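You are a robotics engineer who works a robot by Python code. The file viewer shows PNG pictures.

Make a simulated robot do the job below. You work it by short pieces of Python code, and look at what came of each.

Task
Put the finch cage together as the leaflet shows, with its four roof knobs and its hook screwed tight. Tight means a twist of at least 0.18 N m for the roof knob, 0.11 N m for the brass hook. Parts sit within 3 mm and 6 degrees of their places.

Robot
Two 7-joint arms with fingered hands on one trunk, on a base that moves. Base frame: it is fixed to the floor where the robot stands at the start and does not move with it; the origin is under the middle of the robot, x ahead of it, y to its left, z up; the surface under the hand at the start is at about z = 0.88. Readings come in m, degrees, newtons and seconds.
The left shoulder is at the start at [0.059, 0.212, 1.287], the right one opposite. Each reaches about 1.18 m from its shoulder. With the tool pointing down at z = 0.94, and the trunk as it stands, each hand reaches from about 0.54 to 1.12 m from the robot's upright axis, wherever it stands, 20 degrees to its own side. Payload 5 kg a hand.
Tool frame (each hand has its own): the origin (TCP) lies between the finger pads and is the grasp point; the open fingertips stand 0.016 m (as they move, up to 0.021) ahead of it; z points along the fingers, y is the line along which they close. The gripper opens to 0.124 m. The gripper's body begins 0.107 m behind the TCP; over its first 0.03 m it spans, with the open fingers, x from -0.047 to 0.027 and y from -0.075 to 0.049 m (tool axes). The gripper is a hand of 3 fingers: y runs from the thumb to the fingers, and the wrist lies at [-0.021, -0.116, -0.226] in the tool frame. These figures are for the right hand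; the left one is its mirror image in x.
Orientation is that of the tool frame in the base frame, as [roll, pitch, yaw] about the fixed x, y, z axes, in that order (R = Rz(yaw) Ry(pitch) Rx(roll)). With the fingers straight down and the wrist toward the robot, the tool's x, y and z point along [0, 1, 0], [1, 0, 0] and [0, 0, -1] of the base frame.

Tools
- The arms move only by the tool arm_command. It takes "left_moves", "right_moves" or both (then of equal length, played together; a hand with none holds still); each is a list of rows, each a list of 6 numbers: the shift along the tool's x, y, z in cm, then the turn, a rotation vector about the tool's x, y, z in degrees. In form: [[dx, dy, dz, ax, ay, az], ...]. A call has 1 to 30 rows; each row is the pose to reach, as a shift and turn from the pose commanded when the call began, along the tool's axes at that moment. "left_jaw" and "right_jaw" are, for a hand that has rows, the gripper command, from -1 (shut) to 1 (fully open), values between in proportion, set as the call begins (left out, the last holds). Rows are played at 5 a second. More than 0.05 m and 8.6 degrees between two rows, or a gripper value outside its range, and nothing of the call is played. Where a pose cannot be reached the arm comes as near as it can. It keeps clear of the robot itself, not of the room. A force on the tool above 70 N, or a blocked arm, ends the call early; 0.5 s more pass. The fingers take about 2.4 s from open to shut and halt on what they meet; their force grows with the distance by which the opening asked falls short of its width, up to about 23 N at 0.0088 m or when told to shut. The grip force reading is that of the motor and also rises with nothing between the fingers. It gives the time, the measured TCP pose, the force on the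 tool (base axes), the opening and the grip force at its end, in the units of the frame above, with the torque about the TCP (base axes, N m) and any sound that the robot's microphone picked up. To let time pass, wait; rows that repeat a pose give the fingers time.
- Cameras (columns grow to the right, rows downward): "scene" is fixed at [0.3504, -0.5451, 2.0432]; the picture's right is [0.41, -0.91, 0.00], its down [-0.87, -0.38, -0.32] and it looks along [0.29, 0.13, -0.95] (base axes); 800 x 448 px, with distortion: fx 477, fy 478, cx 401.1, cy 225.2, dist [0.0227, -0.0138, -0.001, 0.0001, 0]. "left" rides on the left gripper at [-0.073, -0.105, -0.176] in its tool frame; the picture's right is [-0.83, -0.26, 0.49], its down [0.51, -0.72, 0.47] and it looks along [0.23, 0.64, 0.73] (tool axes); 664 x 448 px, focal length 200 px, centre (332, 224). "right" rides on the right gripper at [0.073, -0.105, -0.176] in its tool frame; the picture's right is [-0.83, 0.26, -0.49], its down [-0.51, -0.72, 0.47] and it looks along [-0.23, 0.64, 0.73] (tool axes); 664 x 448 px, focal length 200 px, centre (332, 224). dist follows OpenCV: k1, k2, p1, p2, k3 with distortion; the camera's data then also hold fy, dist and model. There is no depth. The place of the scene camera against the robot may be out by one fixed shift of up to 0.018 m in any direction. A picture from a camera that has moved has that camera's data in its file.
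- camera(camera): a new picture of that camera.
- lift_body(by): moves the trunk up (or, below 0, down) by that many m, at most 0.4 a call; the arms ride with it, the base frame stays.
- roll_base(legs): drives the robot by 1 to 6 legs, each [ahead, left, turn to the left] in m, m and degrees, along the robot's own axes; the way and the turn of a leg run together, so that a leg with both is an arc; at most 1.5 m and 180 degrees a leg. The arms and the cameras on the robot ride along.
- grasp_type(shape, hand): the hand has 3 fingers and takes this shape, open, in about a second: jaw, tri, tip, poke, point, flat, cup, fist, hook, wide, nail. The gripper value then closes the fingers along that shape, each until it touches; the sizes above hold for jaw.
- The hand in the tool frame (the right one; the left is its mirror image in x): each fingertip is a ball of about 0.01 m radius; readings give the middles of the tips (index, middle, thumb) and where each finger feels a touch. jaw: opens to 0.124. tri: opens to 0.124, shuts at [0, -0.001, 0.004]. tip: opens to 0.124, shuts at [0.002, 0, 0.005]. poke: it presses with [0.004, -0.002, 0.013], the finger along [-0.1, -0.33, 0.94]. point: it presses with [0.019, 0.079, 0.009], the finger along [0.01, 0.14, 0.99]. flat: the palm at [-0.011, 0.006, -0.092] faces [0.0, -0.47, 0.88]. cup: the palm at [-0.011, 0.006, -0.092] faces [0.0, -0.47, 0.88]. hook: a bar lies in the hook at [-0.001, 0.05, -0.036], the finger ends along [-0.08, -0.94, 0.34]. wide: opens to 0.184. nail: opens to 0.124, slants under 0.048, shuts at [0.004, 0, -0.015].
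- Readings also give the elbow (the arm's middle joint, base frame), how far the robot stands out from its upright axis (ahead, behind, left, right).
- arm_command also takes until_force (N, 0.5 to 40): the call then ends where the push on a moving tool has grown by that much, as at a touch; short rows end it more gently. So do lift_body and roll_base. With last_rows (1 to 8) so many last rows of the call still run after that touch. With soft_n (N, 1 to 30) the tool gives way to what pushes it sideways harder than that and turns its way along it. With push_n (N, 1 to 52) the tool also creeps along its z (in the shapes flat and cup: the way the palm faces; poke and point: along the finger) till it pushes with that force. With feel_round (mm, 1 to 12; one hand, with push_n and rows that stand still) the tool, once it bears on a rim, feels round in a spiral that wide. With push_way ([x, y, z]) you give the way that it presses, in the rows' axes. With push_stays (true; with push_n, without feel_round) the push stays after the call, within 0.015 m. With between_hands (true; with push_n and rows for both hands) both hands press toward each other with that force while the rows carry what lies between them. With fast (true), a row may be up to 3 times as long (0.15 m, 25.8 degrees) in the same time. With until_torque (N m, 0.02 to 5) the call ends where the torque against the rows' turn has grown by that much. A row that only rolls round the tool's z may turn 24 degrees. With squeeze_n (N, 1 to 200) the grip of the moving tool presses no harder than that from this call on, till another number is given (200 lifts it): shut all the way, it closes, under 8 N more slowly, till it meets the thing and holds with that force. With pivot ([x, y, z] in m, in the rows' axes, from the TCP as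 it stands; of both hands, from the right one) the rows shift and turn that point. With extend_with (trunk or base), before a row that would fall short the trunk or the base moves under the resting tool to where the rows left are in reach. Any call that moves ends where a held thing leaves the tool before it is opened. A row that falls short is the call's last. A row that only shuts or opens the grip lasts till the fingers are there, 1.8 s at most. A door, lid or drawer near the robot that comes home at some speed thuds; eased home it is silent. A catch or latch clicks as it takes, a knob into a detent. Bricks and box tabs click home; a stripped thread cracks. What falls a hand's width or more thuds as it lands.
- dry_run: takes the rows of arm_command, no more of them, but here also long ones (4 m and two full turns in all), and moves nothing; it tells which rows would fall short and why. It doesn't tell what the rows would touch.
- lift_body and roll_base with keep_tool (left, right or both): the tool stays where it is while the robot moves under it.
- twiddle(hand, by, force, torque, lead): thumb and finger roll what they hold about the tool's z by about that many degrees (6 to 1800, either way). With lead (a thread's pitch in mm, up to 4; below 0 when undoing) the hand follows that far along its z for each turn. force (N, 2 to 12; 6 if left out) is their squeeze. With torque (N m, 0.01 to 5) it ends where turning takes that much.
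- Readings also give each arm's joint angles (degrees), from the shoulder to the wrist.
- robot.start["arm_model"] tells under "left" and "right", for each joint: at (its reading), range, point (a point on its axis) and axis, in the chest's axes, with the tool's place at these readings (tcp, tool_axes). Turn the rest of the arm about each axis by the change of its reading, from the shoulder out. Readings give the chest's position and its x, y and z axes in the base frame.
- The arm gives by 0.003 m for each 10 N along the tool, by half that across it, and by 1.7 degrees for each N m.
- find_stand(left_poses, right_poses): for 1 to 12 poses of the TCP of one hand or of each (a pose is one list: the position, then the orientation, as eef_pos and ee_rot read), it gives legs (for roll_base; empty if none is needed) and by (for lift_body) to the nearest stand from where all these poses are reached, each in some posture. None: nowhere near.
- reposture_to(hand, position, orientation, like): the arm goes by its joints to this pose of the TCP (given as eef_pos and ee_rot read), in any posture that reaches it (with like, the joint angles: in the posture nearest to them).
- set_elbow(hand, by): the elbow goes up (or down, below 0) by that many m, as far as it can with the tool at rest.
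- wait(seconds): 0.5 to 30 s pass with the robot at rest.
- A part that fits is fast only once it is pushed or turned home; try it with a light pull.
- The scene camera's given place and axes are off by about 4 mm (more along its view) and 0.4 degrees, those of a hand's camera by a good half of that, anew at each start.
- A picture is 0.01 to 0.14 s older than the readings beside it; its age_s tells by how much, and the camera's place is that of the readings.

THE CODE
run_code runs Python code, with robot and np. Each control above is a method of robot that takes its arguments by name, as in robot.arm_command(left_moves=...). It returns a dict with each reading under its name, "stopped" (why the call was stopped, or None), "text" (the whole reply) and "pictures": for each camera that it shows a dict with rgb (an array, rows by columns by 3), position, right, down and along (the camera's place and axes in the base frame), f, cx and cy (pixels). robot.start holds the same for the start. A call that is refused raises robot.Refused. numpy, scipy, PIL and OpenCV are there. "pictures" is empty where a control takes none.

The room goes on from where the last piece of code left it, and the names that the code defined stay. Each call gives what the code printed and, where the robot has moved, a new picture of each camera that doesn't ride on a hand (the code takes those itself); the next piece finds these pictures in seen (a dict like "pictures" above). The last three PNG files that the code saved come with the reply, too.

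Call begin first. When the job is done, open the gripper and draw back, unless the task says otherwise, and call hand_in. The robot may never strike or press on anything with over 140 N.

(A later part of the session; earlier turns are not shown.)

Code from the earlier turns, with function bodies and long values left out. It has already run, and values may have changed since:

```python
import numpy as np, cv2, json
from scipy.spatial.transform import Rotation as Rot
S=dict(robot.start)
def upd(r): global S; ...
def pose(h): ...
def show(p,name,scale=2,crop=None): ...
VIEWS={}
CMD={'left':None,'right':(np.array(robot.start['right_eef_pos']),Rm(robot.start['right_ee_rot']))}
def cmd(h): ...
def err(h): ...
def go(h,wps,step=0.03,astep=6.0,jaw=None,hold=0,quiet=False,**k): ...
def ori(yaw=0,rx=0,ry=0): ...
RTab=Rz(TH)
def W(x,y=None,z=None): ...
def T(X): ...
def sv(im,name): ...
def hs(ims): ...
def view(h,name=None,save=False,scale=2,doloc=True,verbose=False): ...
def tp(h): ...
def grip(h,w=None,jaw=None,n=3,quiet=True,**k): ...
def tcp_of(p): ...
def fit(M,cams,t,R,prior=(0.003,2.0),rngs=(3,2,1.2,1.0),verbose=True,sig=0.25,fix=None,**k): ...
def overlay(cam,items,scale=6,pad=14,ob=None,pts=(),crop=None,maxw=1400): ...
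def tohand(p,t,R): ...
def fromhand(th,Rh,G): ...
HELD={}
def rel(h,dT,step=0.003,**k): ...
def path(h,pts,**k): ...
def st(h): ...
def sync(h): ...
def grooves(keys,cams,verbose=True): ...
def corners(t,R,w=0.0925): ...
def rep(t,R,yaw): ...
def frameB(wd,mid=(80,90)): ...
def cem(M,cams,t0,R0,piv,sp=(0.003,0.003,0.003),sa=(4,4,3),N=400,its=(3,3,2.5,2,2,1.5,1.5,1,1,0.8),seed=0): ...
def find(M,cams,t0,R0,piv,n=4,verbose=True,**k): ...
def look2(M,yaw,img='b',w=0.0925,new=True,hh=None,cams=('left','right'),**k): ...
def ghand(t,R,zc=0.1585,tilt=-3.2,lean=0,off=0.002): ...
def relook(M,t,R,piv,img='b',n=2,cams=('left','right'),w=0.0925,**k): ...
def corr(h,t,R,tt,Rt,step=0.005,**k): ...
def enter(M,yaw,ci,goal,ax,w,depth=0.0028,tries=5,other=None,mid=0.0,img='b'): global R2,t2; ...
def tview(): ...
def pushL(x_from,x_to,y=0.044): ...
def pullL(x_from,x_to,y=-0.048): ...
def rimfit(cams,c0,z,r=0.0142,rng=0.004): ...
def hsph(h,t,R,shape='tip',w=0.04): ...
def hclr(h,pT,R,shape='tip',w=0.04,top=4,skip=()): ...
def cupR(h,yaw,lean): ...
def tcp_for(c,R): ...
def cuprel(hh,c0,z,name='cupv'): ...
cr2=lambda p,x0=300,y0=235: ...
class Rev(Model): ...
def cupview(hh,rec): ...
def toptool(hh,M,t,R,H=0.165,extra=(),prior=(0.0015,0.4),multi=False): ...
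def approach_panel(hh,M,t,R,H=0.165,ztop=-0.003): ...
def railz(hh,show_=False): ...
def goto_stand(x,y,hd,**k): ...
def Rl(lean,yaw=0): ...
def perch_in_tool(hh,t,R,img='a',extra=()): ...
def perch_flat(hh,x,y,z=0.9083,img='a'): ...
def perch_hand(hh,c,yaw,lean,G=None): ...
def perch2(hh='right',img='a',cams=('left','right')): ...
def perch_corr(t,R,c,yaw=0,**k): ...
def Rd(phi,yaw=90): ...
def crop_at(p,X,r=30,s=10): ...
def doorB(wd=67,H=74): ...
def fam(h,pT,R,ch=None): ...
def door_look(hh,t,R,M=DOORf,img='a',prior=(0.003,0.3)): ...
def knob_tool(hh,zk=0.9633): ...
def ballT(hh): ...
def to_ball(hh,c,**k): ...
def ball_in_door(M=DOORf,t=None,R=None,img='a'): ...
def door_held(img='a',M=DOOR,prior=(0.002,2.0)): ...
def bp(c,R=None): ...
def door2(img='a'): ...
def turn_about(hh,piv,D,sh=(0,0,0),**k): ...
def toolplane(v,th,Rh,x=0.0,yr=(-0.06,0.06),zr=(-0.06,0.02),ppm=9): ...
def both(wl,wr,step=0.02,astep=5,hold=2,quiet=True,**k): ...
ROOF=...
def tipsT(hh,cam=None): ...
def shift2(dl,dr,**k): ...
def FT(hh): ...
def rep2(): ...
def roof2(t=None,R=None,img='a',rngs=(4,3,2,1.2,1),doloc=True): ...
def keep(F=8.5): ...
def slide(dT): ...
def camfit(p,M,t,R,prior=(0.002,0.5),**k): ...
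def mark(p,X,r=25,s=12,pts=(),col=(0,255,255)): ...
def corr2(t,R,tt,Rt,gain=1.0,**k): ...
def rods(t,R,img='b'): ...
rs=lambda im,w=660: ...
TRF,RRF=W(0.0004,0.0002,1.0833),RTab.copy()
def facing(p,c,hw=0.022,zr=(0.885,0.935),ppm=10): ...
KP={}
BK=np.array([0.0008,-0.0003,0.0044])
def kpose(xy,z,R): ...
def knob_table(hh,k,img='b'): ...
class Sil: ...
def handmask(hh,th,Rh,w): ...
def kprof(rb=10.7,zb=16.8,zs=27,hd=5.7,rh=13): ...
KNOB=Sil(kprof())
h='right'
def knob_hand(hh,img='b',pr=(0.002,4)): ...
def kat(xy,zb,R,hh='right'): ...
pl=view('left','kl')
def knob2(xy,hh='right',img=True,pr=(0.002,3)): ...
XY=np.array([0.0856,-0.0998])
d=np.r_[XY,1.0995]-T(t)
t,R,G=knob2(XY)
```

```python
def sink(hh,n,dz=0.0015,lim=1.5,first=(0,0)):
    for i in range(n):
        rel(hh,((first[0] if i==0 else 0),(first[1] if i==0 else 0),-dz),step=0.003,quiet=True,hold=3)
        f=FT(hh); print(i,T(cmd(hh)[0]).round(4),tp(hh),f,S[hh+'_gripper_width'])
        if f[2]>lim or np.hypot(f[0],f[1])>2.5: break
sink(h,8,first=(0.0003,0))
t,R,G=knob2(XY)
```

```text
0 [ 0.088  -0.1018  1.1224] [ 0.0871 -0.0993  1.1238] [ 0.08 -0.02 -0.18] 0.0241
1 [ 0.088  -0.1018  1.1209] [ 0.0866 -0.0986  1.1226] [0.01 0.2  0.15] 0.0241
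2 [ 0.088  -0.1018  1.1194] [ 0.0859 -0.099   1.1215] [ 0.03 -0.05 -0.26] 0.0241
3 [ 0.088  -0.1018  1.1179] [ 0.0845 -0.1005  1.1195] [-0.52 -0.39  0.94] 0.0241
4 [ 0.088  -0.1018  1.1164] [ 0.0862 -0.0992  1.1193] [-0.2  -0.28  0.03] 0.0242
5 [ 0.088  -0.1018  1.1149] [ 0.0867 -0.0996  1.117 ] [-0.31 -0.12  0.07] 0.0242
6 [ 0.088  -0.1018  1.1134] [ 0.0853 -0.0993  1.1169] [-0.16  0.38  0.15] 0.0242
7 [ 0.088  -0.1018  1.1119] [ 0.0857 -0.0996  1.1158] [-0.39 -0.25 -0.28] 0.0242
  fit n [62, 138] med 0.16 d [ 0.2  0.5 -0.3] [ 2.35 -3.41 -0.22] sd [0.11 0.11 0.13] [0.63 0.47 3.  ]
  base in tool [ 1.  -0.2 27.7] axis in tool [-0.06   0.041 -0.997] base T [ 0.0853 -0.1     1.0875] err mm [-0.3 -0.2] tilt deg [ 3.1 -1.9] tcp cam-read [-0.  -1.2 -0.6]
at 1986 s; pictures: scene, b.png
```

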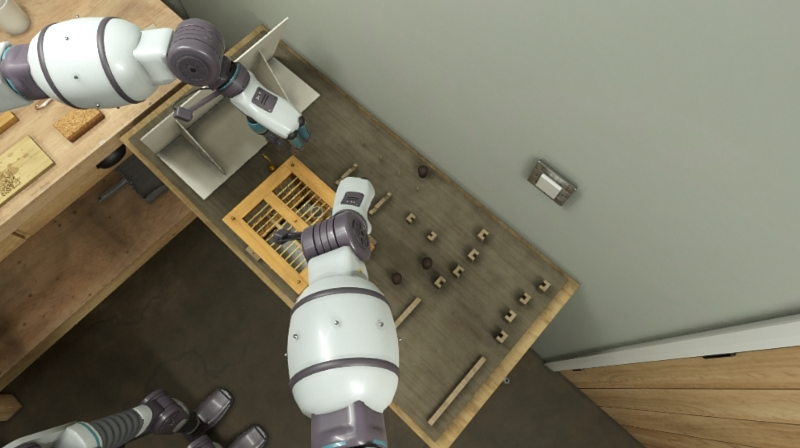

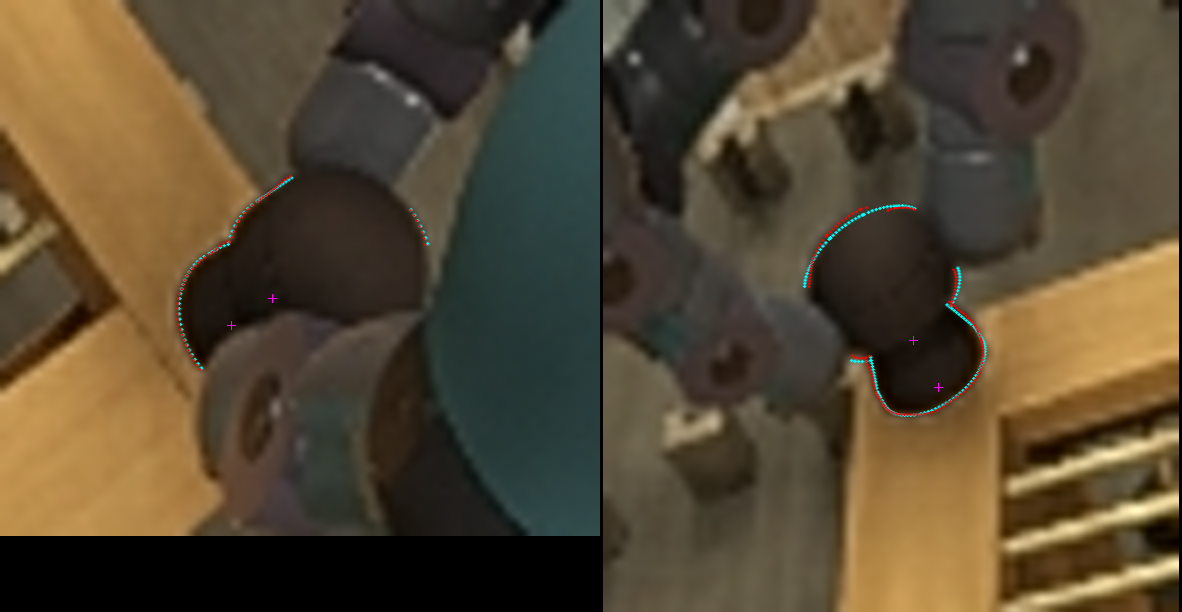

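```python
sink(h,5,dz=0.001,lim=1.2)
t,R,G=knob2(XY)
```

```text
0 [ 0.088  -0.1018  1.1109] [ 0.0859 -0.1006  1.1126] [-2.01  0.54 -0.33] 0.0239
1 [ 0.088  -0.1018  1.1099] [ 0.0857 -0.1006  1.1123] [-0.94  0.41  1.11] 0.0241
2 [ 0.088  -0.1018  1.1089] [ 0.0849 -0.1012  1.1136] [-0.32 -0.15  3.83] 0.0242
  fit n [62, 132] med 0.12 d [-0.3  0.3  0.6] [ 0.22 -1.02  0.94] sd [0.1  0.09 0.12] [0.51 0.41 3.33]
  base in tool [ 0.6 -0.1 26.8] axis in tool [-0.018  0.004 -1.   ] base T [ 0.0852 -0.1001  1.0865] err mm [-0.4 -0.3] tilt deg [ 0.1 -1. ] tcp cam-read [ 0.4  0.5 -0.3]
at 1989 s; pictures: scene, b.png
```

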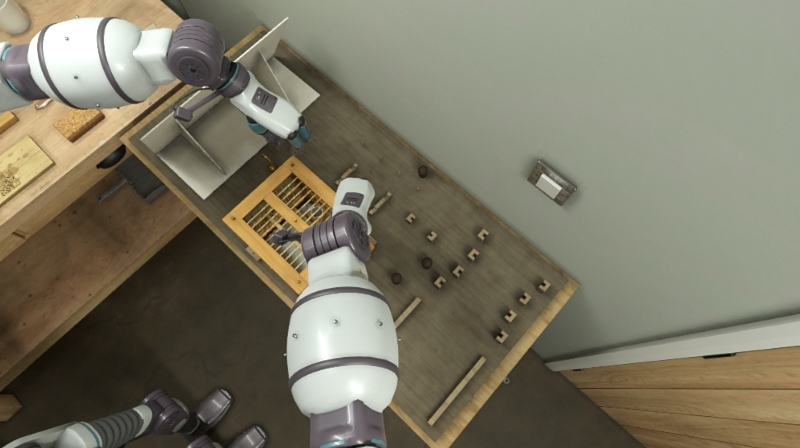

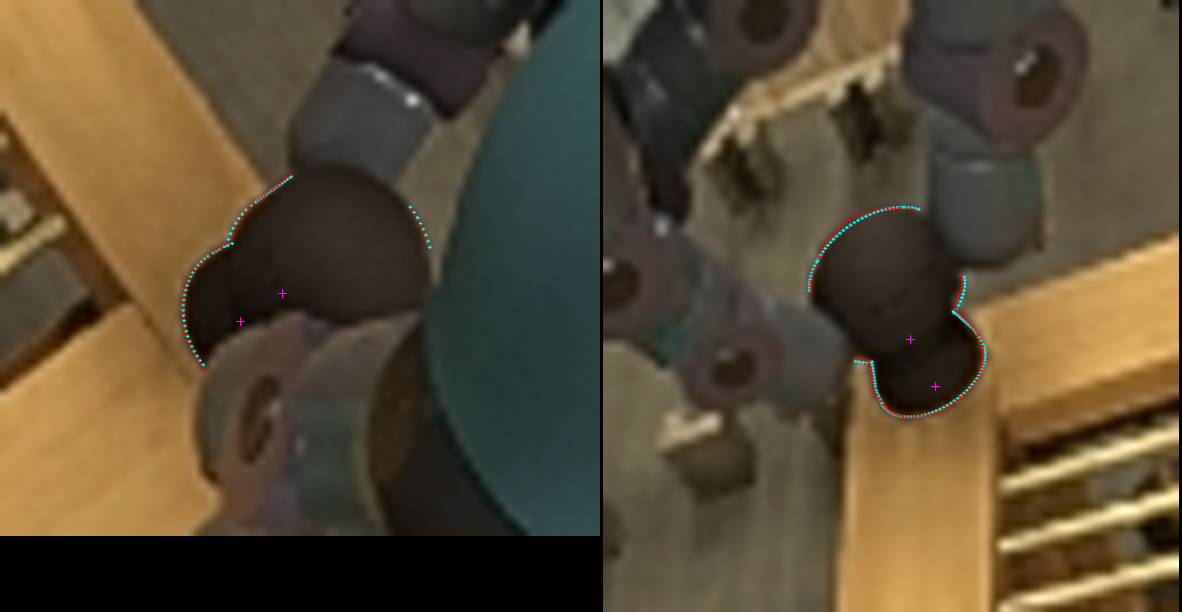

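```python
rel(h,(0,0,0.0004),quiet=True,hold=2); print(FT(h))
r=upd(robot.twiddle(hand='right',by=360,force=6,torque=0.08,lead=1.0)); CMD[h]=None
print(r['text'])
t,R,G=knob2(XY)
```

```text
[-0.05 -0.58  3.24]
time: 2012.2
left_eef_pos: [0.6775, -0.1275, 1.1408]
left_ee_rot: [-179.9, -0.6, 6.8]
left_wrist_force: [0.9, -0.1, 1.7]
left_ft_torque: [0.05, -0.01, 0.01]
left_gripper_width: 0.0119
left_grip_force: 0.1
left_shape: tip
left_fingertips: [[-0.0026, 0.0145, 0.0051], [0.0131, -0.0036, -0.0564], [-0.0005, -0.0162, 0.0045]]
left_joint angles: [93.4, 38.1, -83.9, 80.3, 101.4, -58.9, -27.3]
left_elbow: [0.4334, 0.3532, 1.3492]
right_eef_pos: [0.5986, -0.3212, 1.11]
right_ee_rot: [179.4, 0.2, 101.6]
right_wrist_force: [-0.5, -0.4, -0.5]
right_ft_torque: [0.0, 0.0, 0.01]
right_gripper_width: 0.0225
right_grip_force: 0.0
right_shape: tip
right_fingertips: [[0.0128, 0.0225, 0.0051], [-0.0114, -0.0026, -0.0613], [-0.009, -0.0218, 0.0038]]
right_joint angles: [114.4, 39.2, -118.8, 94.8, 80.7, -37.3, 33.6]
right_elbow: [0.1151, -0.5596, 1.4681]
trunk travel left (down, up): [-0.56, 0.004]
robot x, y, heading: [-0.102, 0.0241, -18.1]
stands out: [0.838, 0.26, 0.564, 0.584]
chest position: [-0.1144, 0.029, 1.3793]
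chest axes: [[0.9414, -0.3086, -0.1362], [0.3115, 0.9502, 0.0], [0.1294, -0.0425, 0.9907]]
fingers rolled: 361.0
strokes: 11
  fit n [60, 128] med 0.1 d [0.1 0.7 1.5] [-0.3  -0.66  0.12] sd [0.09 0.08 0.12] [0.46 0.36 2.97]
  base in tool [ 0.9 -0.5 25.9] axis in tool [-0.011 -0.005 -1.   ] base T [ 0.0853 -0.1001  1.0853] err mm [-0.3 -0.3] tilt deg [-0.5 -0.9] tcp cam-read [ 0.4 -1.2  1.2]
at 2012 s; pictures: scene, b.png
```

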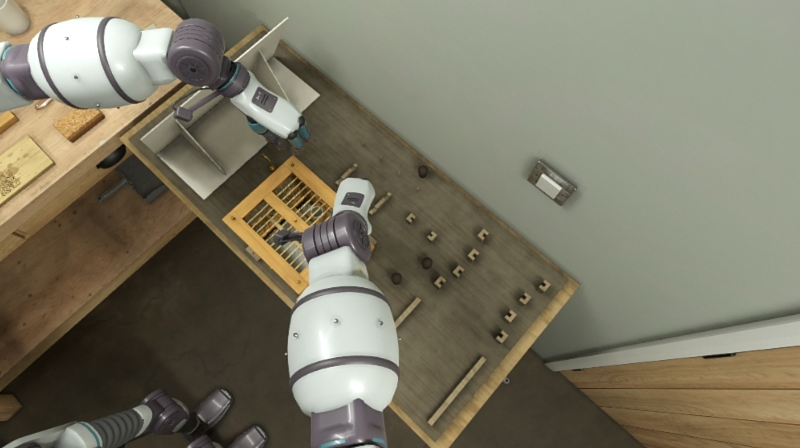

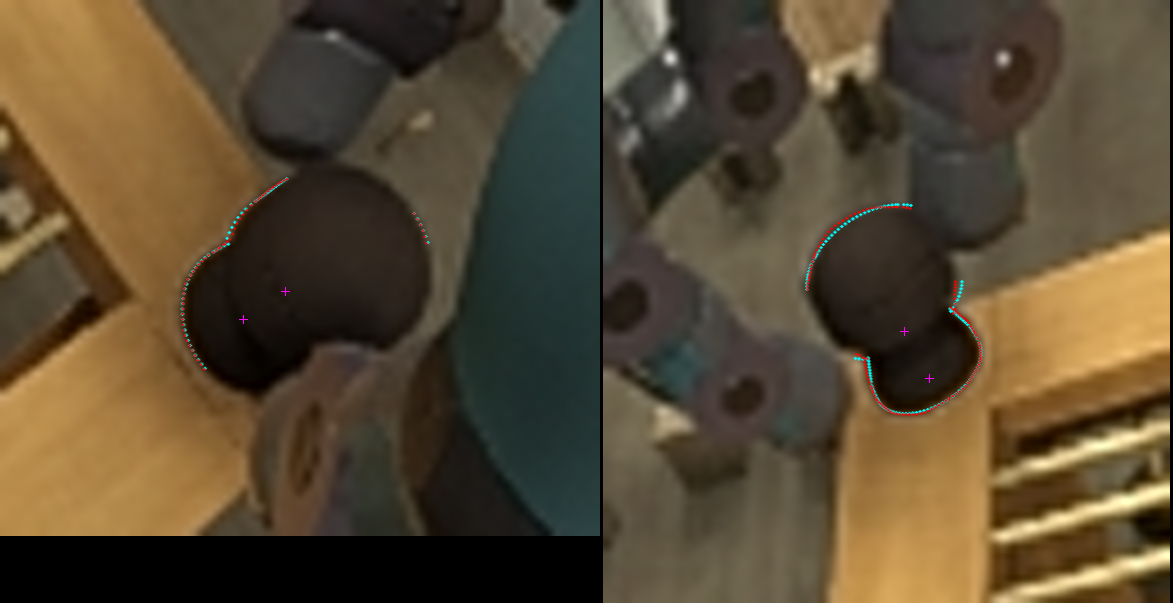

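```python
def tw(hh,by,force=6,torque=0.08,lead=1.0):
    k=dict(hand=hh,by=by,force=force,torque=torque)
    if lead: k['lead']=lead
    r=upd(robot.twiddle(**k)); CMD[hh]=None
    L=r['text'].split('\n'); print([l for l in L if l.startswith(hh+'_ft') or l.startswith(hh+'_gripper') or l.startswith(hh+'_wrist') or not (l.startswith(('left','right','trunk','robot','stands','chest')))],tp(hh),r['stopped'])
    return r
r=tw(h,900)
t,R,G=knob2(XY)
```

```text
['time: 2062.0', 'right_wrist_force: [0.3, -0.3, 0.4]', 'right_ft_torque: [-0.01, -0.04, -0.01]', 'right_gripper_width: 0.0319', 'fingers rolled: 707.0', 'strokes: 18', 'stopped: the twist at the wrist rose to the torque asked for'] [ 0.0858 -0.0997  1.1081] the twist at the wrist rose to the torque asked for
  fit n [73, 177] med 0.12 d [0.3 1.9 3.1] [ 0.76 -0.49  1.93] sd [0.13 0.09 0.13] [0.29 0.33 1.24]
  base in tool [ 1.1 -1.6 24.3] axis in tool [-0.008  0.013 -1.   ] base T [ 0.0847 -0.1     1.0837] err mm [-0.9 -0.2] tilt deg [ 0.4 -0.9] tcp cam-read [ 0.5 -1.2 -0.1]
at 2062 s; pictures: scene, b.png
```

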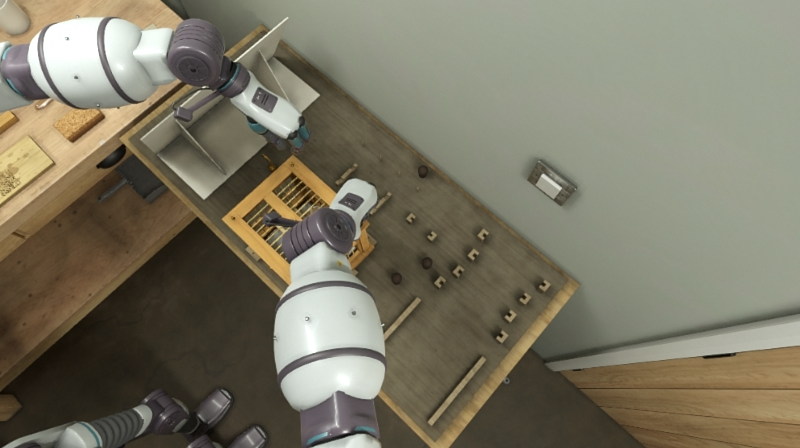

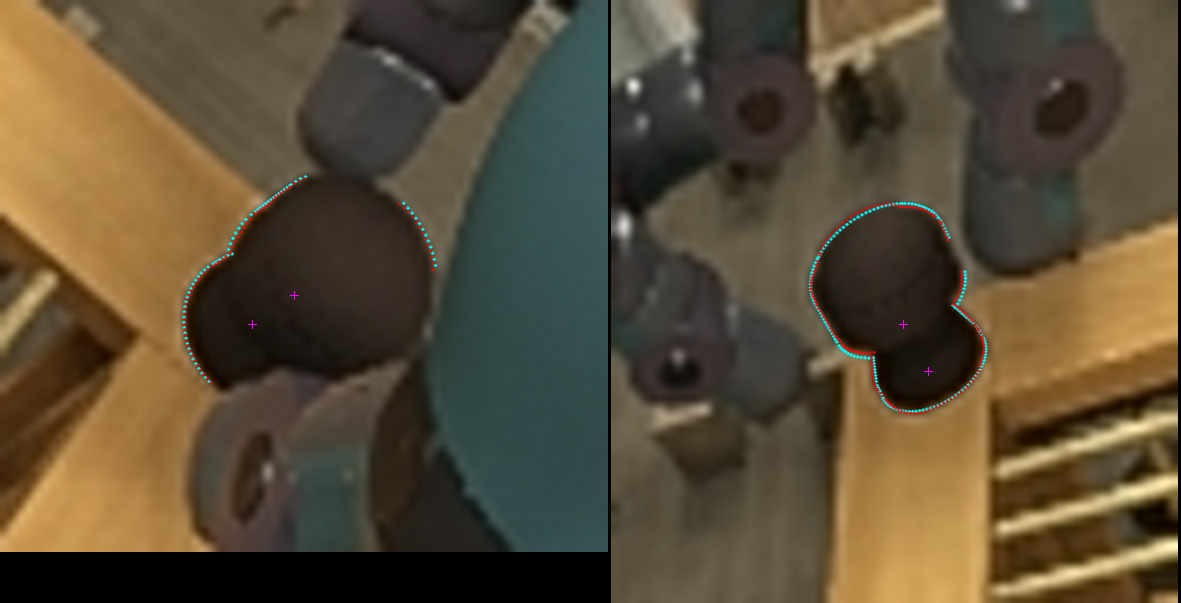

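```python
def yawof(hh):
    y=RTab.T@pose(hh)[1][:,1]; return round(float(np.degrees(np.arctan2(y[1],y[0]))),1)
print(yawof(h)); st(h)
def tq(hh,n=4):
    v=[];f=[]
    for i in range(n):
        upd(robot.wait(seconds=0.5)); v.append(S[hh+'_ft_torque']); f.append(FT(hh))
    return np.round(RTab.T@np.mean(v,0),3),np.round(np.mean(f,0),1)
grip(h,0.038,n=3,squeeze_n=200)
sync(h)
tc,Rc=cmd(h); th,Rh=tcp_of(VIEWS['kp'])
Rn=Rl(0,40)
d=(t+np.array([0,0,0.022]))-(th+Rh@BK); print(np.round(RTab.T@d*1000,1), BK)
go(h,[(tc+d,Rn)],step=0.003,astep=4,hold=3,quiet=True)
t,R,G=knob2(XY); print(tq(h))
```

```text
14.0
right [ 0.0858 -0.0997  1.1081] elbow [-0.29 -0.48  1.47] [113.4, 38.3, -117.2, 97.4, 67.4, -46.2, 58.9] w 0.0319
[-1.2  0.2  2.1] [ 0.0008 -0.0003  0.0044]
  fit n [83, 185] med 0.11 d [-0.1  0.8  0.3] [ 0.05 -0.9  17.96] sd [0.1  0.09 0.1 ] [0.27 0.29 1.29]
  base in tool [ 0.7 -0.6 27.1] axis in tool [-0.015  0.003 -1.   ] base T [ 0.0849 -0.1001  1.0835] err mm [-0.7 -0.3] tilt deg [ 0.2 -0.7] tcp cam-read [ 0.2 -1.7  0.9]
(array([ 0.013, -0.006,  0.01 ]), array([-0. , -0.1,  0.1]))
at 2067 s; pictures: scene, b.png
```

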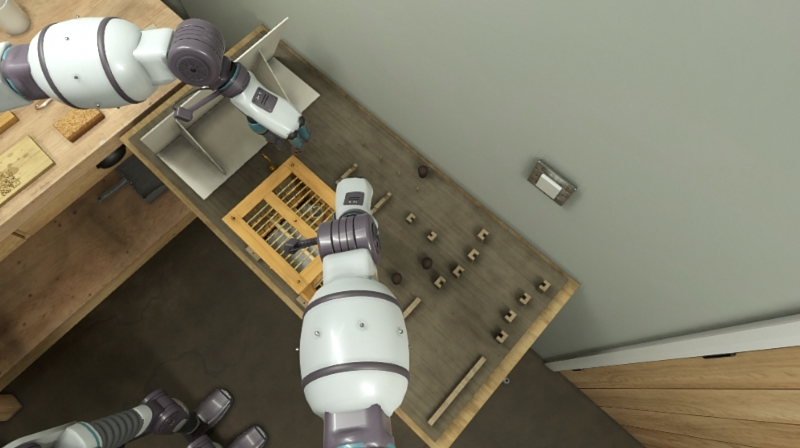

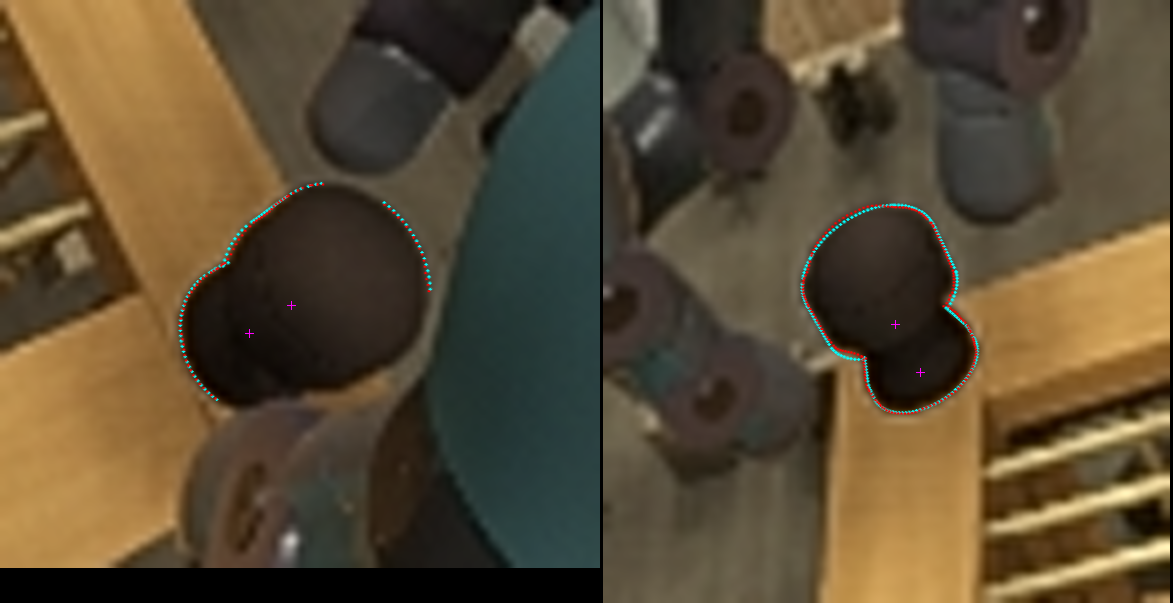

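```python
r=grip(h,jaw=-1,n=6,squeeze_n=18); print(S['right_touch'],S['right_gripper_width'],S['right_grip_force'],tq(h))
def twist(hh,deg,off=(0.0007,0.0)):
    tc,Rc=cmd(hh); piv=tc+Rc@np.array([off[0]*(1 if hh=='right' else -1),off[1],0]); D=Rot.from_rotvec(np.radians([0,0,-deg])).as_matrix()
    r=go(hh,[(piv+D@(tc-piv),D@Rc)],astep=1.5,hold=2,quiet=True)
    for k_,v in r.items():
        if 'sound' in k_: print(k_,v)
    return r
def tighten(hh,goal,n=12,step=3):
    for i in range(n):
        twist(hh,step); q,f=tq(hh,3); print(i,yawof(hh),q,f,S[hh+'_gripper_width'])
        if q[2]>=goal or np.linalg.norm(f)>12: break
    return q
tighten(h,0.19,n=8)
```

```text
[[0.002, 0.012, 0.0047], None, [0.001, -0.0141, 0.0024]] 0.0188 18.3 (array([ 0.002, -0.013,  0.012]), array([ 0.2,  0.8, -0.1]))
0 37.3 [ 0.047 -0.026  0.077] [2.  1.9 0.5] 0.0181
1 34.3 [0.024 0.001 0.133] [0.2 0.1 0.1] 0.018
2 31.3 [ 0.023 -0.038  0.133] [-0.3  0.5  0.1] 0.0191
3 28.2 [ 0.015 -0.023  0.137] [ 0.1 -0.2 -0.1] 0.0191
4 25.3 [ 0.027 -0.019  0.157] [0.2 0.4 0.1] 0.0192
5 22.0 [ 0.032 -0.021  0.093] [ 0.9  1.3 -0. ] 0.0192
6 19.1 [ 0.035 -0.009 -0.003] [0.4 2.1 0.1] 0.0182
7 16.1 [ 0.05  -0.033  0.06 ] [-0.2  4.6 -0.1] 0.0179
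at 2091 s; pictures: scene
```

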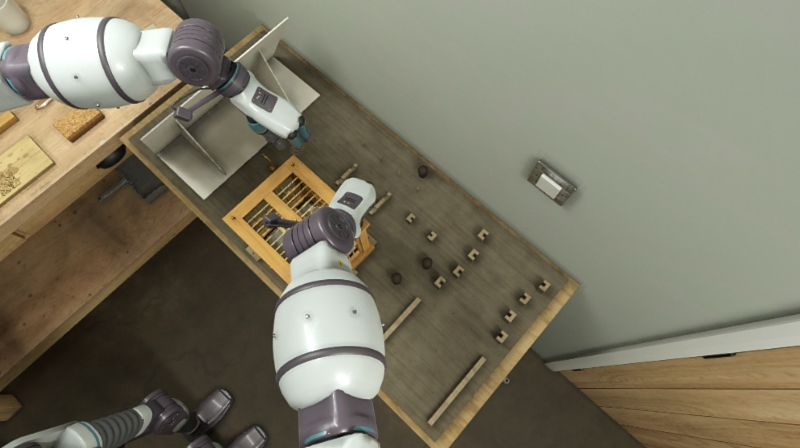

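```python
r=upd(robot.wait(seconds=0.5)); print(r['text']); print([k for k in S.keys()])
t,R,G=knob2(XY)
```

```text
time: 2091.8
left_eef_pos: [0.6784, -0.1267, 1.1408]
left_ee_rot: [-180.0, -0.6, 6.8]
left_wrist_force: [-0.1, -0.2, 0.5]
left_mean force: [0.26, 0.03, 0.09]
left_ft_torque: [-0.03, 0.02, -0.04]
left_gripper_width: 0.0119
left_grip_force: 0.1
left_shape: tip
left_fingertips: [[-0.0026, 0.0145, 0.0051], [0.0131, -0.0036, -0.0564], [-0.0005, -0.0162, 0.0045]]
left_joint angles: [93.2, 38.0, -83.9, 80.2, 101.4, -58.9, -27.3]
left_elbow: [0.4315, 0.3559, 1.3479]
right_eef_pos: [0.5985, -0.3198, 1.1097]
right_ee_rot: [179.8, -0.2, 87.6]
right_wrist_force: [1.3, 4.1, -0.4]
right_mean force: [1.39, 4.55, -0.08]
right_ft_torque: [0.02, -0.02, 0.06]
right_gripper_width: 0.0179
right_grip_force: 18.1
right_shape: tip
right_fingertips: [[0.0019, 0.0174, 0.0046], [-0.0128, -0.0023, -0.0713], [0.0001, -0.0216, 0.0028]]
right_touch: [[-0.0001, 0.012, 0.0043], -, [-0.0014, -0.0127, 0.0031]]
right_joint angles: [114.5, 37.9, -118.8, 97.1, 69.5, -44.4, 56.2]
right_elbow: [0.1186, -0.5541, 1.4724]
trunk travel left (down, up): [-0.559, 0.004]
robot x, y, heading: [-0.102, 0.0241, -18.0]
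stands out: [0.838, 0.26, 0.564, 0.575]
chest position: [-0.1133, 0.0295, 1.3783]
chest axes: [[0.9417, -0.3088, -0.1338], [0.3115, 0.9503, -0.0005], [0.1273, -0.0412, 0.991]]
['stopped', 'text', 'time', 'left_eef_pos', 'left_ee_rot', 'left_wrist_force', 'left_mean force', 'left_ft_torque', 'left_gripper_width', 'left_grip_force', 'left_shape', 'left_fingertips', 'left_joint angles', 'left_elbow', 'right_eef_pos', 'right_ee_rot', 'right_wrist_force', 'right_mean force', 'right_ft_torque', 'right_gripper_width', 'right_grip_force', 'right_shape', 'right_fingertips', 'right_touch', 'right_joint angles', 'right_elbow', 'trunk travel left (down, up)', 'robot x, y, heading', 'stands out', 'chest position', 'chest axes', 'pictures']
  fit n [49, 117] med 0.12 d [-2.3  0.6  0.8] [-1.15 -0.52  4.7 ] sd [0.16 0.1  0.14] [0.71 0.63 9.86]
  base in tool [-1.5 -0.4 26.6] axis in tool [-0.01 -0.02 -1.  ] base T [ 0.0849 -0.1002  1.0837] err mm [-0.7 -0.4] tilt deg [-1.1 -1.1] tcp cam-read [-0.2 -0.5  0.6]
at 2092 s; pictures: scene, b.png
```

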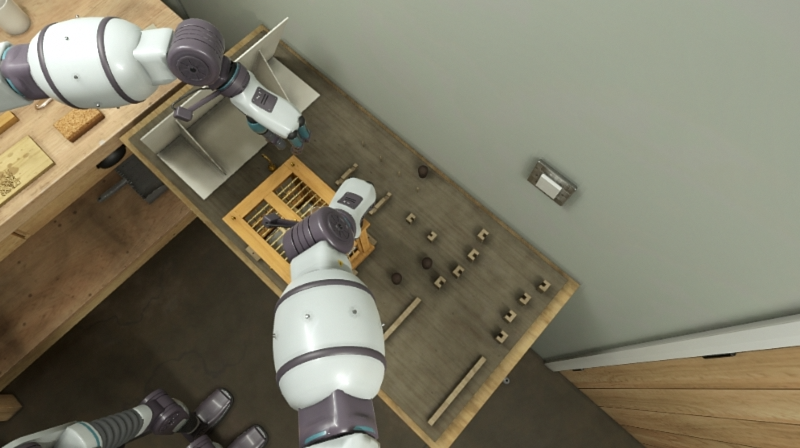

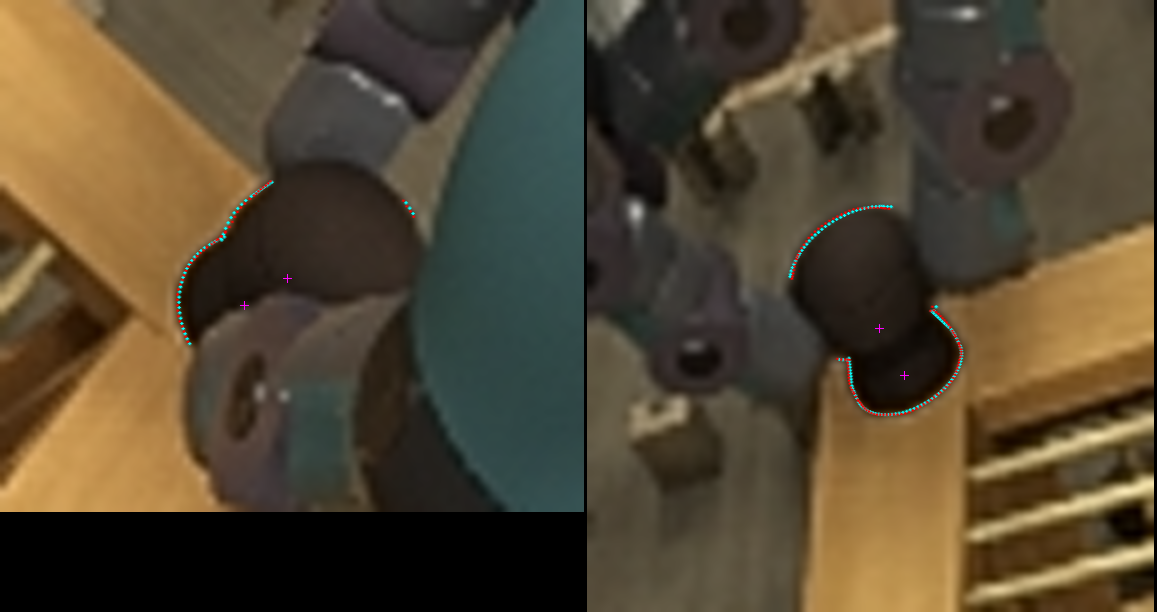

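```python
STD=set(S.keys())
LOG=[]
def upd(r):
    global S
    if 'left_eef_pos' in r:
        S=r
        ex_=[k for k in r if k not in STD and not k.startswith(('left_','right_'))]
        for k in ex_:
            if k not in('fingers rolled','strokes') and 'joints allow' not in k: print('   !!',k,r[k])
    return r
def recentre(hh,yaw,zg=0.022,w=0.038):
    grip(hh,w,n=4,squeeze_n=200); sync(hh)
    t,R,G=knob2(XY,hh,img=False)
    tc,Rc=cmd(hh); th,Rh=tcp_of(VIEWS['kp']); Rn=Rl(0,yaw); b=BK*np.array([1 if hh=='right' else -1,1,1])
    d=(t+np.array([0,0,zg]))-(th+Rn@b)
    go(hh,[(tc+d,Rn)],step=0.003,astep=4,hold=3,quiet=True)
    return knob2(XY,hh,img=False)
t,R,G=recentre(h,40)
r=grip(h,jaw=-1,n=6,squeeze_n=200); print(S['right_touch'],S['right_fingertips'],S['right_gripper_width'],S['right_grip_force'],tq(h))
for i in range(3):
    twist(h,2.5); print(i,yawof(h),np.round(RTab.T@S['right_ft_torque'],2),FT(h),S['right_gripper_width'],S['right_touch'],S['right_fingertips'][0],S['right_fingertips'][2])
    for j in range(3):
        upd(robot.wait(seconds=0.5)); print('     ',np.round(RTab.T@S['right_ft_torque'],2),FT(h),S['right_gripper_width'],S['right_grip_force'])
```

```text
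  fit n [90, 188] med 0.13 d [-2.   0.6  0.8] [ 0.17 -0.95  3.14] sd [0.13 0.1  0.12] [0.28 0.34 1.17]
  base in tool [-1.1 -0.4 26.6] axis in tool [-0.017  0.003 -1.   ] base T [ 0.0848 -0.1     1.0836] err mm [-0.8 -0.2] tilt deg [ 0.3 -1. ] tcp cam-read [-0.3 -0.5  0.6]
  fit n [93, 185] med 0.1 d [0.9 0.4 0.4] [-0.27 -1.25  0.05] sd [0.11 0.09 0.09] [0.28 0.29 1.13]
  base in tool [ 1.7 -0.2 27. ] axis in tool [-0.022 -0.005 -1.   ] base T [ 0.0847 -0.1001  1.0836] err mm [-0.9 -0.3] tilt deg [ 0.5 -0.9] tcp cam-read [-0.4 -0.5  0.2]
[[0.0024, 0.0125, 0.005], None, [0.0, -0.0133, 0.0028]] [[0.0017, 0.0197, 0.0044], [-0.0127, -0.004, -0.071], [0.0007, -0.0214, 0.0031]] 0.0221 23.7 (array([-0.005, -0.002, -0.012]), array([-0.9, -0.8, -0. ]))
0 37.5 [ 0.05 -0.   -0.04] [-0.07  0.6   0.61] 0.0221 [[0.0021, 0.0133, 0.0047], None, [-0.0002, -0.0131, 0.0025]] [0.0017, 0.0197, 0.0044] [-0.0008, -0.0201, 0.0026]
      [ 0.04 -0.06 -0.01] [0.12 0.61 0.4 ] 0.0221 22.9
      [0.03 0.   0.03] [-0.6   0.38  0.08] 0.0221 23.1
      [ 0.02 -0.03  0.04] [-0.74 -0.22 -0.26] 0.0218 23.1
1 35.2 [0.05 0.01 0.05] [-0.56  0.52  0.34] 0.0218 [[0.0024, 0.0137, 0.0047], None, [-0.0011, -0.0128, 0.0031]] [0.0017, 0.0197, 0.0044] [-0.0014, -0.0209, 0.0034]
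      [ 0.08 -0.02  0.06] [-0.59  0.31  0.05] 0.0218 22.8
      [ 0.   -0.01  0.09] [-0.58  0.06 -0.05] 0.0218 23.1
      [ 0.03 -0.02  0.1 ] [-0.27 -0.07 -0.24] 0.0218 22.7
2 32.7 [0.02 0.02 0.16] [-1.91 -0.45  0.29] 0.0217 [[0.0018, 0.0129, 0.0046], None, [-0.001, -0.0134, 0.0027]] [0.0025, 0.019, 0.0039] [-0.0014, -0.0209, 0.0034]
      [-0.    0.01  0.1 ] [-2.05 -1.06 -0.37] 0.0217 23.3
      [0.04 0.03 0.12] [-1.59 -1.63  0.15] 0.0217 23.0
      [0.01 0.04 0.14] [-1.33 -1.78 -0.02] 0.0217 22.5
at 2108 s; pictures: scene
```

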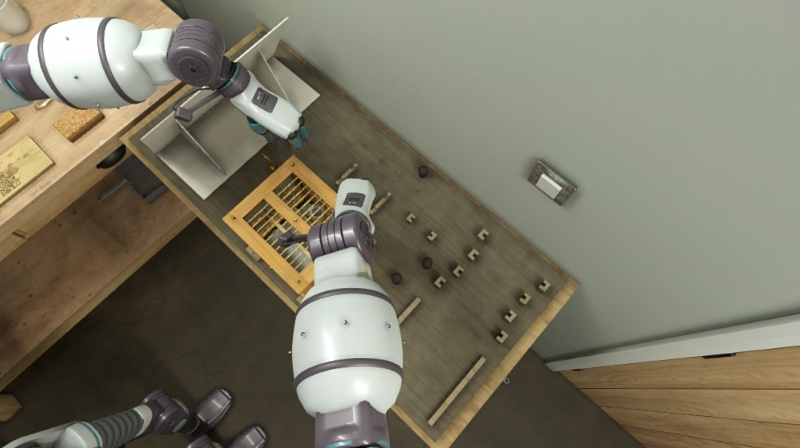

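```python
def tighten(hh,goal,n=12,step=2.5,m=3):
    for i in range(n):
        twist(hh,step); v=[(RTab.T@S[hh+'_ft_torque'])[2]]
        for j in range(m):
            upd(robot.wait(seconds=0.5)); v.append((RTab.T@S[hh+'_ft_torque'])[2])
        f=FT(hh); tc_=S.get(hh+'_touch') or [None]*3; ft=S[hh+'_fingertips']
        print(i,yawof(hh),np.round(v,2),round(np.mean(v),3),np.round(f,1),S[hh+'_gripper_width'],S[hh+'_grip_force'],'touch x',[None if c is None else c[0] for c in tc_],'tips x',ft[0][0],ft[2][0])
        if np.mean(v)>=goal or np.linalg.norm(f)>12: break
    return np.mean(v)
tighten(h,0.215,n=6)
```

```text
0 30.5 [0.17 0.19 0.16 0.14] 0.165 [ 1.4 -1.5  0.5] 0.0217 23.2 touch x [0.0034, None, -0.0002] tips x 0.0033 -0.0001
1 27.9 [0.19 0.2  0.16 0.2 ] 0.188 [-0.6 -2.4  0.8] 0.0216 22.9 touch x [0.0029, None, 0.0007] tips x 0.0033 -0.0001
2 25.1 [0.19 0.16 0.17 0.2 ] 0.18 [ 0.8 -2.8 -0.1] 0.0213 23.0 touch x [0.0027, None, 0.0009] tips x 0.0033 0.0004
3 22.9 [0.15 0.2  0.19 0.15] 0.173 [-0.6 -0.8 -0.2] 0.0213 23.3 touch x [0.0032, None, 0.0022] tips x 0.0033 0.002
4 20.3 [0.17 0.18 0.18 0.17] 0.175 [ 0.1 -1.3  0. ] 0.0214 23.5 touch x [0.0033, None, 0.0024] tips x 0.0033 0.002
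5 17.8 [0.21 0.21 0.18 0.2 ] 0.2 [-1.4 -1.5 -0.1] 0.0214 23.0 touch x [0.0028, None, 0.0009] tips x 0.0033 0.0011
at 2123 s; pictures: scene
```

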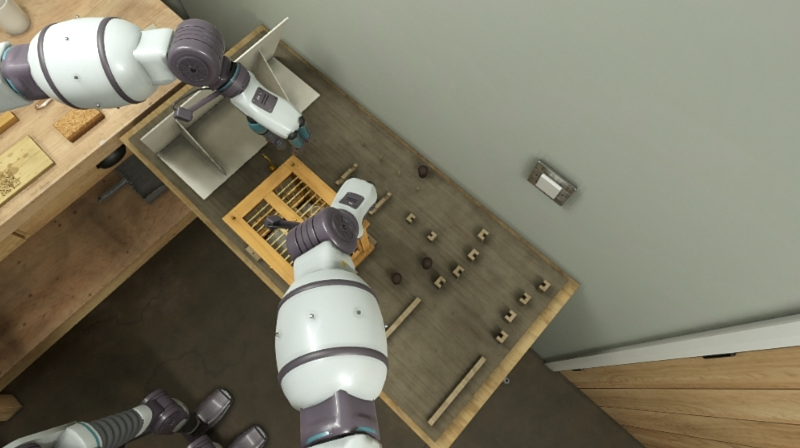

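```python
print([j['range'] for j in robot.start['arm_model']['right']['joints']] if 'joints' in robot.start['arm_model']['right'] else robot.start['arm_model']['right']); st(h)
tighten(h,0.23,n=6,step=3); st(h)
```

```text
{'at': [8.09, 62.41, 49.91, 132.74, 74.31, -97.68, 20.14], 'range': [[-66.0, 170.0], [-23.0, 147.0], [-147.0, 147.0], [2.0, 144.0], [-164.0, 164.0], [-115.0, 115.0], [-172.0, 172.0]], 'point': [[0.02, -0.128, 0.0], [0.02, -0.2117, 0.0], [0.0293, -0.3389, -0.0658], [0.0707, -0.6485, -0.192], [0.1356, -0.6322, -0.0625], [0.2419, -0.5298, 0.199], [0.2894, -0.5298, 0.1713]], 'axis': [[0.0, -1.0, 0.0], [-0.99, 0.0, -0.1408], [0.0652, -0.8863, -0.4585], [-0.8377, -0.2983, 0.4574], [0.3539, 0.3413, 0.8708], [0.1738, -0.9388, 0.2973], [0.8634, 0.0001, -0.5045]], 'slides': [False, False, False, False, False, False, False], 'tcp': [0.4357, -0.5084, 0.0357], 'tool_axes': [[-0.0001, 1.0, 0.0], [0.9225, 0.0, 0.3859], [0.3859, 0.0, -0.9225]]}
right [ 0.0866 -0.1002  1.1085] elbow [-0.3  -0.48  1.48] [115.2, 37.9, -119.4, 96.7, 71.2, -43.4, 53.4] w 0.0214
0 14.9 [0.16 0.2  0.17 0.21] 0.185 [-0.6  0.2  0.5] 0.0214 23.4 touch x [0.0028, None, 0.0009] tips x 0.0033 0.0011
1 12.1 [0.21 0.18 0.17 0.17] 0.183 [-0.   0.4  0. ] 0.0213 23.1 touch x [0.0036, None, 0.0017] tips x 0.0033 0.0011
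2 9.1 [0.17 0.2  0.25 0.23] 0.212 [-0.4  0.5 -0.2] 0.0213 22.6 touch x [0.0025, None, 0.001] tips x 0.0033 0.0011
3 6.0 [0.2  0.26 0.2  0.21] 0.218 [-1.7  1.3  0.1] 0.0213 23.0 touch x [0.0035, None, 0.0018] tips x 0.0033 0.0011
4 3.1 [0.22 0.22 0.19 0.2 ] 0.208 [-2.2 -1.2  0.3] 0.0213 22.9 touch x [0.0025, None, 0.002] tips x 0.0033 0.0011
5 -0.1 [0.22 0.22 0.26 0.2 ] 0.225 [-1.  -0.7 -0.3] 0.0213 23.6 touch x [0.0029, None, 0.0012] tips x 0.0033 0.0011
right [ 0.0861 -0.1005  1.1085] elbow [-0.28 -0.46  1.48] [115.1, 35.5, -119.3, 98.3, 63.4, -54.5, 76.3] w 0.0213
at 2137 s; pictures: scene
```

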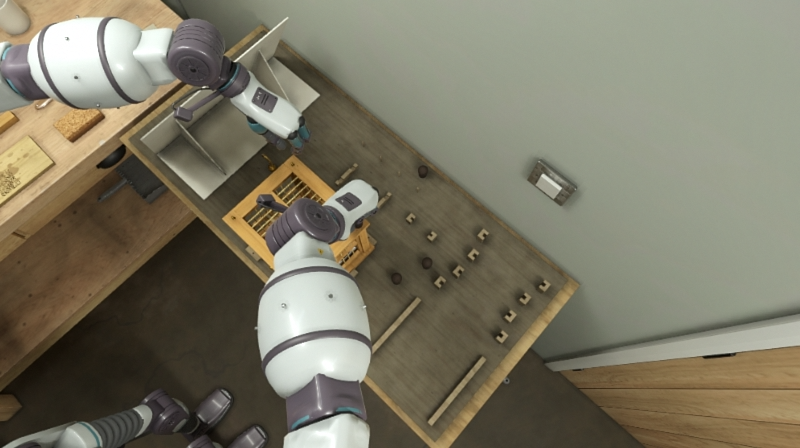

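```python
tighten(h,0.25,n=4,step=3,m=4)
grip(h,0.04,n=5,squeeze_n=200); sync(h); print(tq(h))
t,R,G=knob2(XY)
```

```text
0 -3.1 [0.24 0.23 0.25 0.21 0.24] 0.234 [ 1.2 -1.8  0.4] 0.0213 22.7 touch x [0.0021, None, 0.0026] tips x 0.0033 0.0011
1 -5.8 [0.27 0.24 0.22 0.19 0.25] 0.234 [-0.3 -0.9  0.1] 0.0213 23.3 touch x [0.0023, None, 0.0014] tips x 0.0033 0.0011
2 -9.1 [0.25 0.25 0.24 0.25 0.26] 0.25 [-2.2 -2.5  0.3] 0.0213 22.5 touch x [0.0032, None, 0.0021] tips x 0.0033 0.0011
(array([0.002, 0.019, 0.01 ]), array([ 0. , -0.1, -0.3]))
  fit n [75, 197] med 0.14 d [3.9 5.3 9.5] [  3.69  -1.57 -42.78] sd [0.14 0.12 0.16] [0.45 0.33 0.93]
  base in tool [ 4.7 -5.  17.9] axis in tool [-0.048  0.049 -0.998] base T [ 0.0825 -0.0944  1.0879] err mm [-3.1  5.4] tilt deg [ 1.4 -3.5] tcp cam-read [ 1.2  0.9 -3.6]
at 2150 s; pictures: scene, b.png
```

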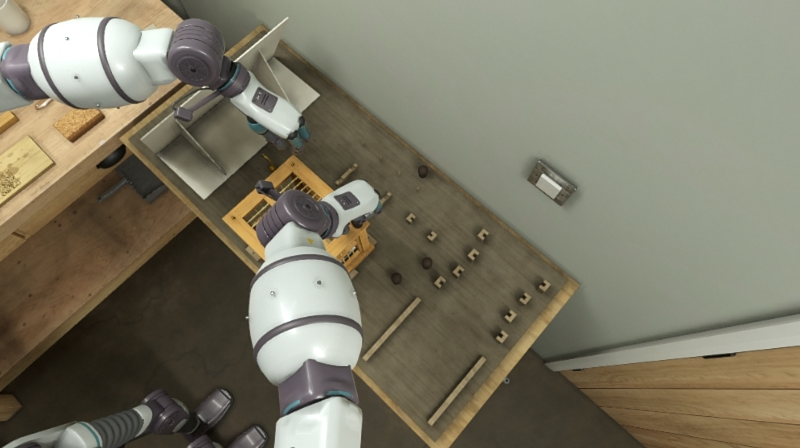

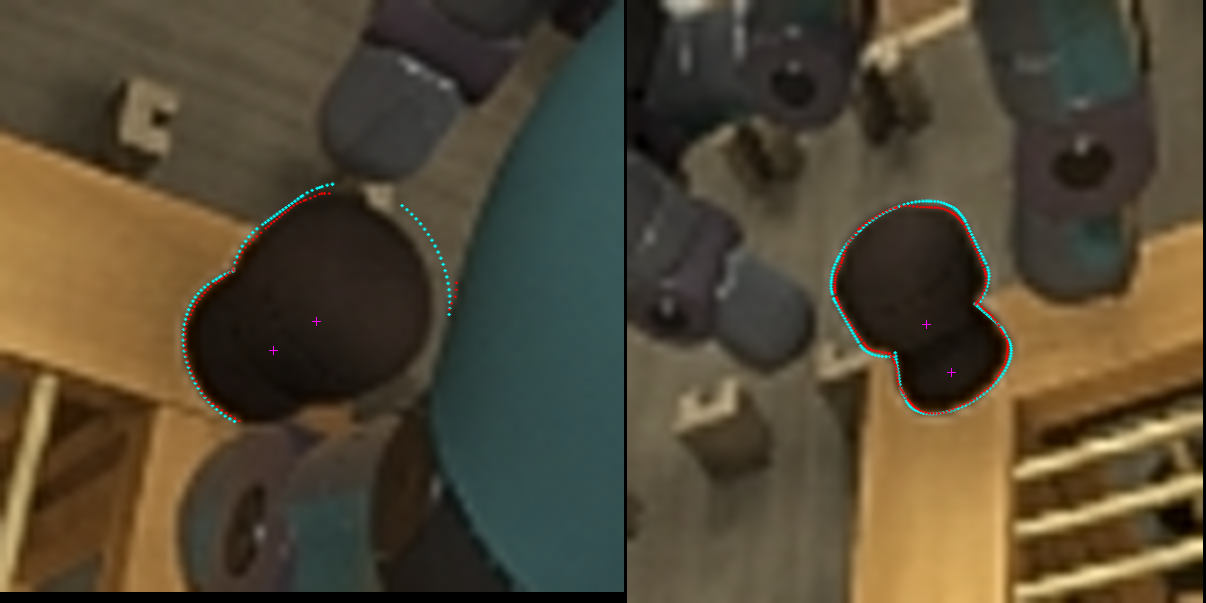

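```python
rel(h,(0,0,0.05),step=0.01,quiet=True)
print(KP)
Rg=Rl(0,55); k=np.array([0.0796,-0.2127])
print([hclr(h,kpose(k,z,Rg),Rg,'tip',0.04) for z in (0.9153,0.96,1.02,1.08)])
r=path(h,[(kpose(k,1.16,Rg),Rg)],step=0.02,astep=5); st(h)
r=path(h,[(kpose(k,0.965,Rg),Rg)],step=0.02,astep=5,until_force=6); st(h); print(err(h))
KNOB.mask=handmask(h,*pose(h),0.04)
e,e2=knob_table(h,k)
```

```text
{'K1': array([ 0.0031, -0.2355,  0.8931]), 'K2': array([ 0.0796, -0.2127,  0.8933]), 'K3': array([ 0.1576, -0.2414,  0.8929])}
[[(0.0459, 'index', 'FR'), (0.0543, 'palmA', 'FR'), (0.055, 'index', 'rodFR'), (0.055, 'index', 'sideR')], [(0.0401, 'index', 'roof'), (0.0459, 'index', 'FR'), (0.0466, 'palmA', 'roof'), (0.0543, 'palmA', 'FR')], [(0.0377, 'index', 'roof'), (0.0459, 'index', 'FR'), (0.055, 'index', 'rodFR'), (0.0562, 'index', 'sideR')], [(0.0472, 'index', 'roof'), (0.0581, 'index', 'FR'), (0.0602, 'index', 'rodFR'), (0.068, 'index', 'sideR')]]
right [ 0.0814 -0.2125  1.1642] elbow [-0.35 -0.55  1.43] [109.0, 49.9, -105.3, 86.1, 113.8, -49.1, -26.8] w 0.0411
right [ 0.0829 -0.2124  0.9669] elbow [-0.33 -0.53  1.35] [94.4, 46.8, -107.9, 81.2, 111.7, -35.8, -33.6] w 0.0411
(array([ 2.5, -0.3, -2.5]), array([-0.08, -0.56,  0.18]))
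  knob [ 0.0795 -0.2129  0.8933] cam err [ -2.4  -1.2 -70.4] read err [ -2.5  -0.5 -69.2] 2 119
at 2164 s; pictures: scene, b.png
```

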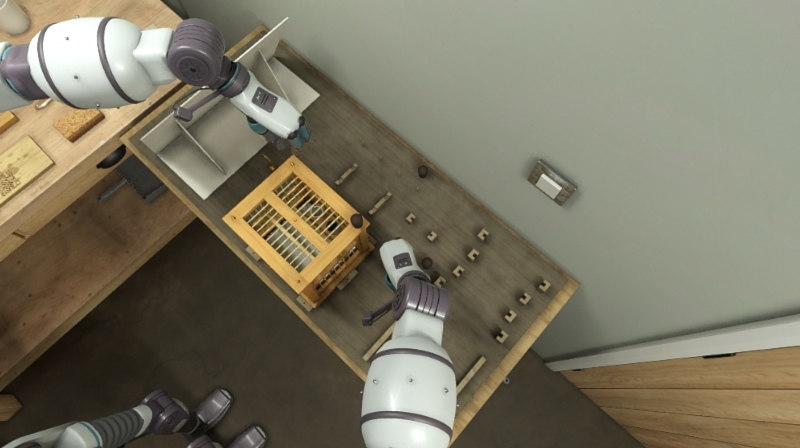

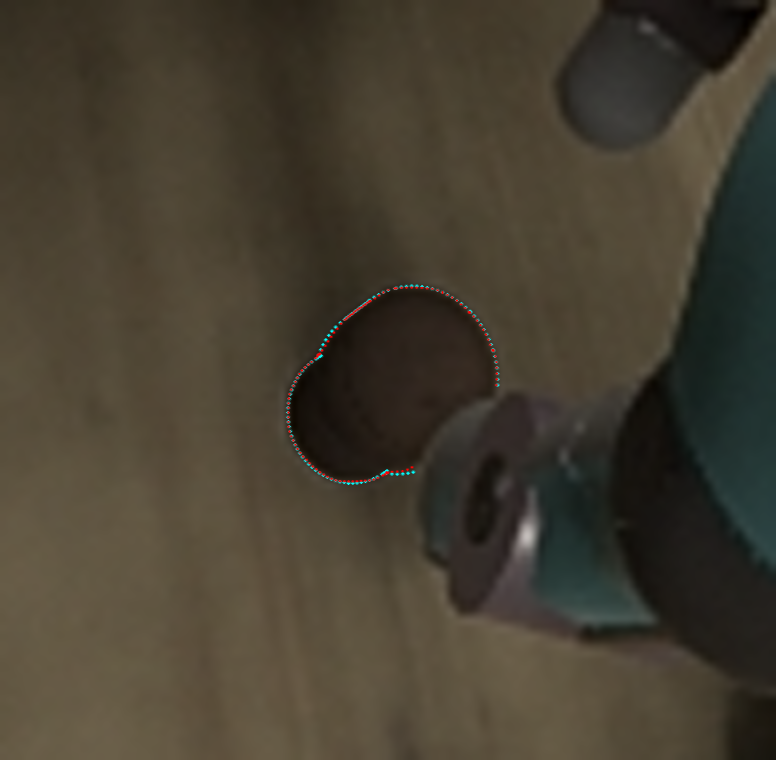

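```python
def ktab(hh,k,img='b'):
    KNOB.mask=handmask(hh,*pose(hh),S[hh+'_gripper_width']); return knob_table(hh,k,img)
rel(h,(e[0],e[1],e[2]+0.022+0.018),step=0.005,quiet=True,hold=3); e,e2=ktab(h,k,None)
rel(h,(e[0],e[1],e[2]+0.022),step=0.004,quiet=True,hold=3,until_force=3); print(FT(h)); e,e2=ktab(h,k)
```

```text
knob [ 0.0785 -0.2167  0.8933] cam err [  1.2  -0.3 -41.3] read err [  1.7   0.3 -40.5] 2 90
[ 0.42 -0.26 -0.03]
  knob [ 0.0795 -0.213   0.8933] cam err [ -0.    0.5 -21.5] read err [  0.8   0.7 -21.9] 2 95
at 2167 s; pictures: scene, b.png
```

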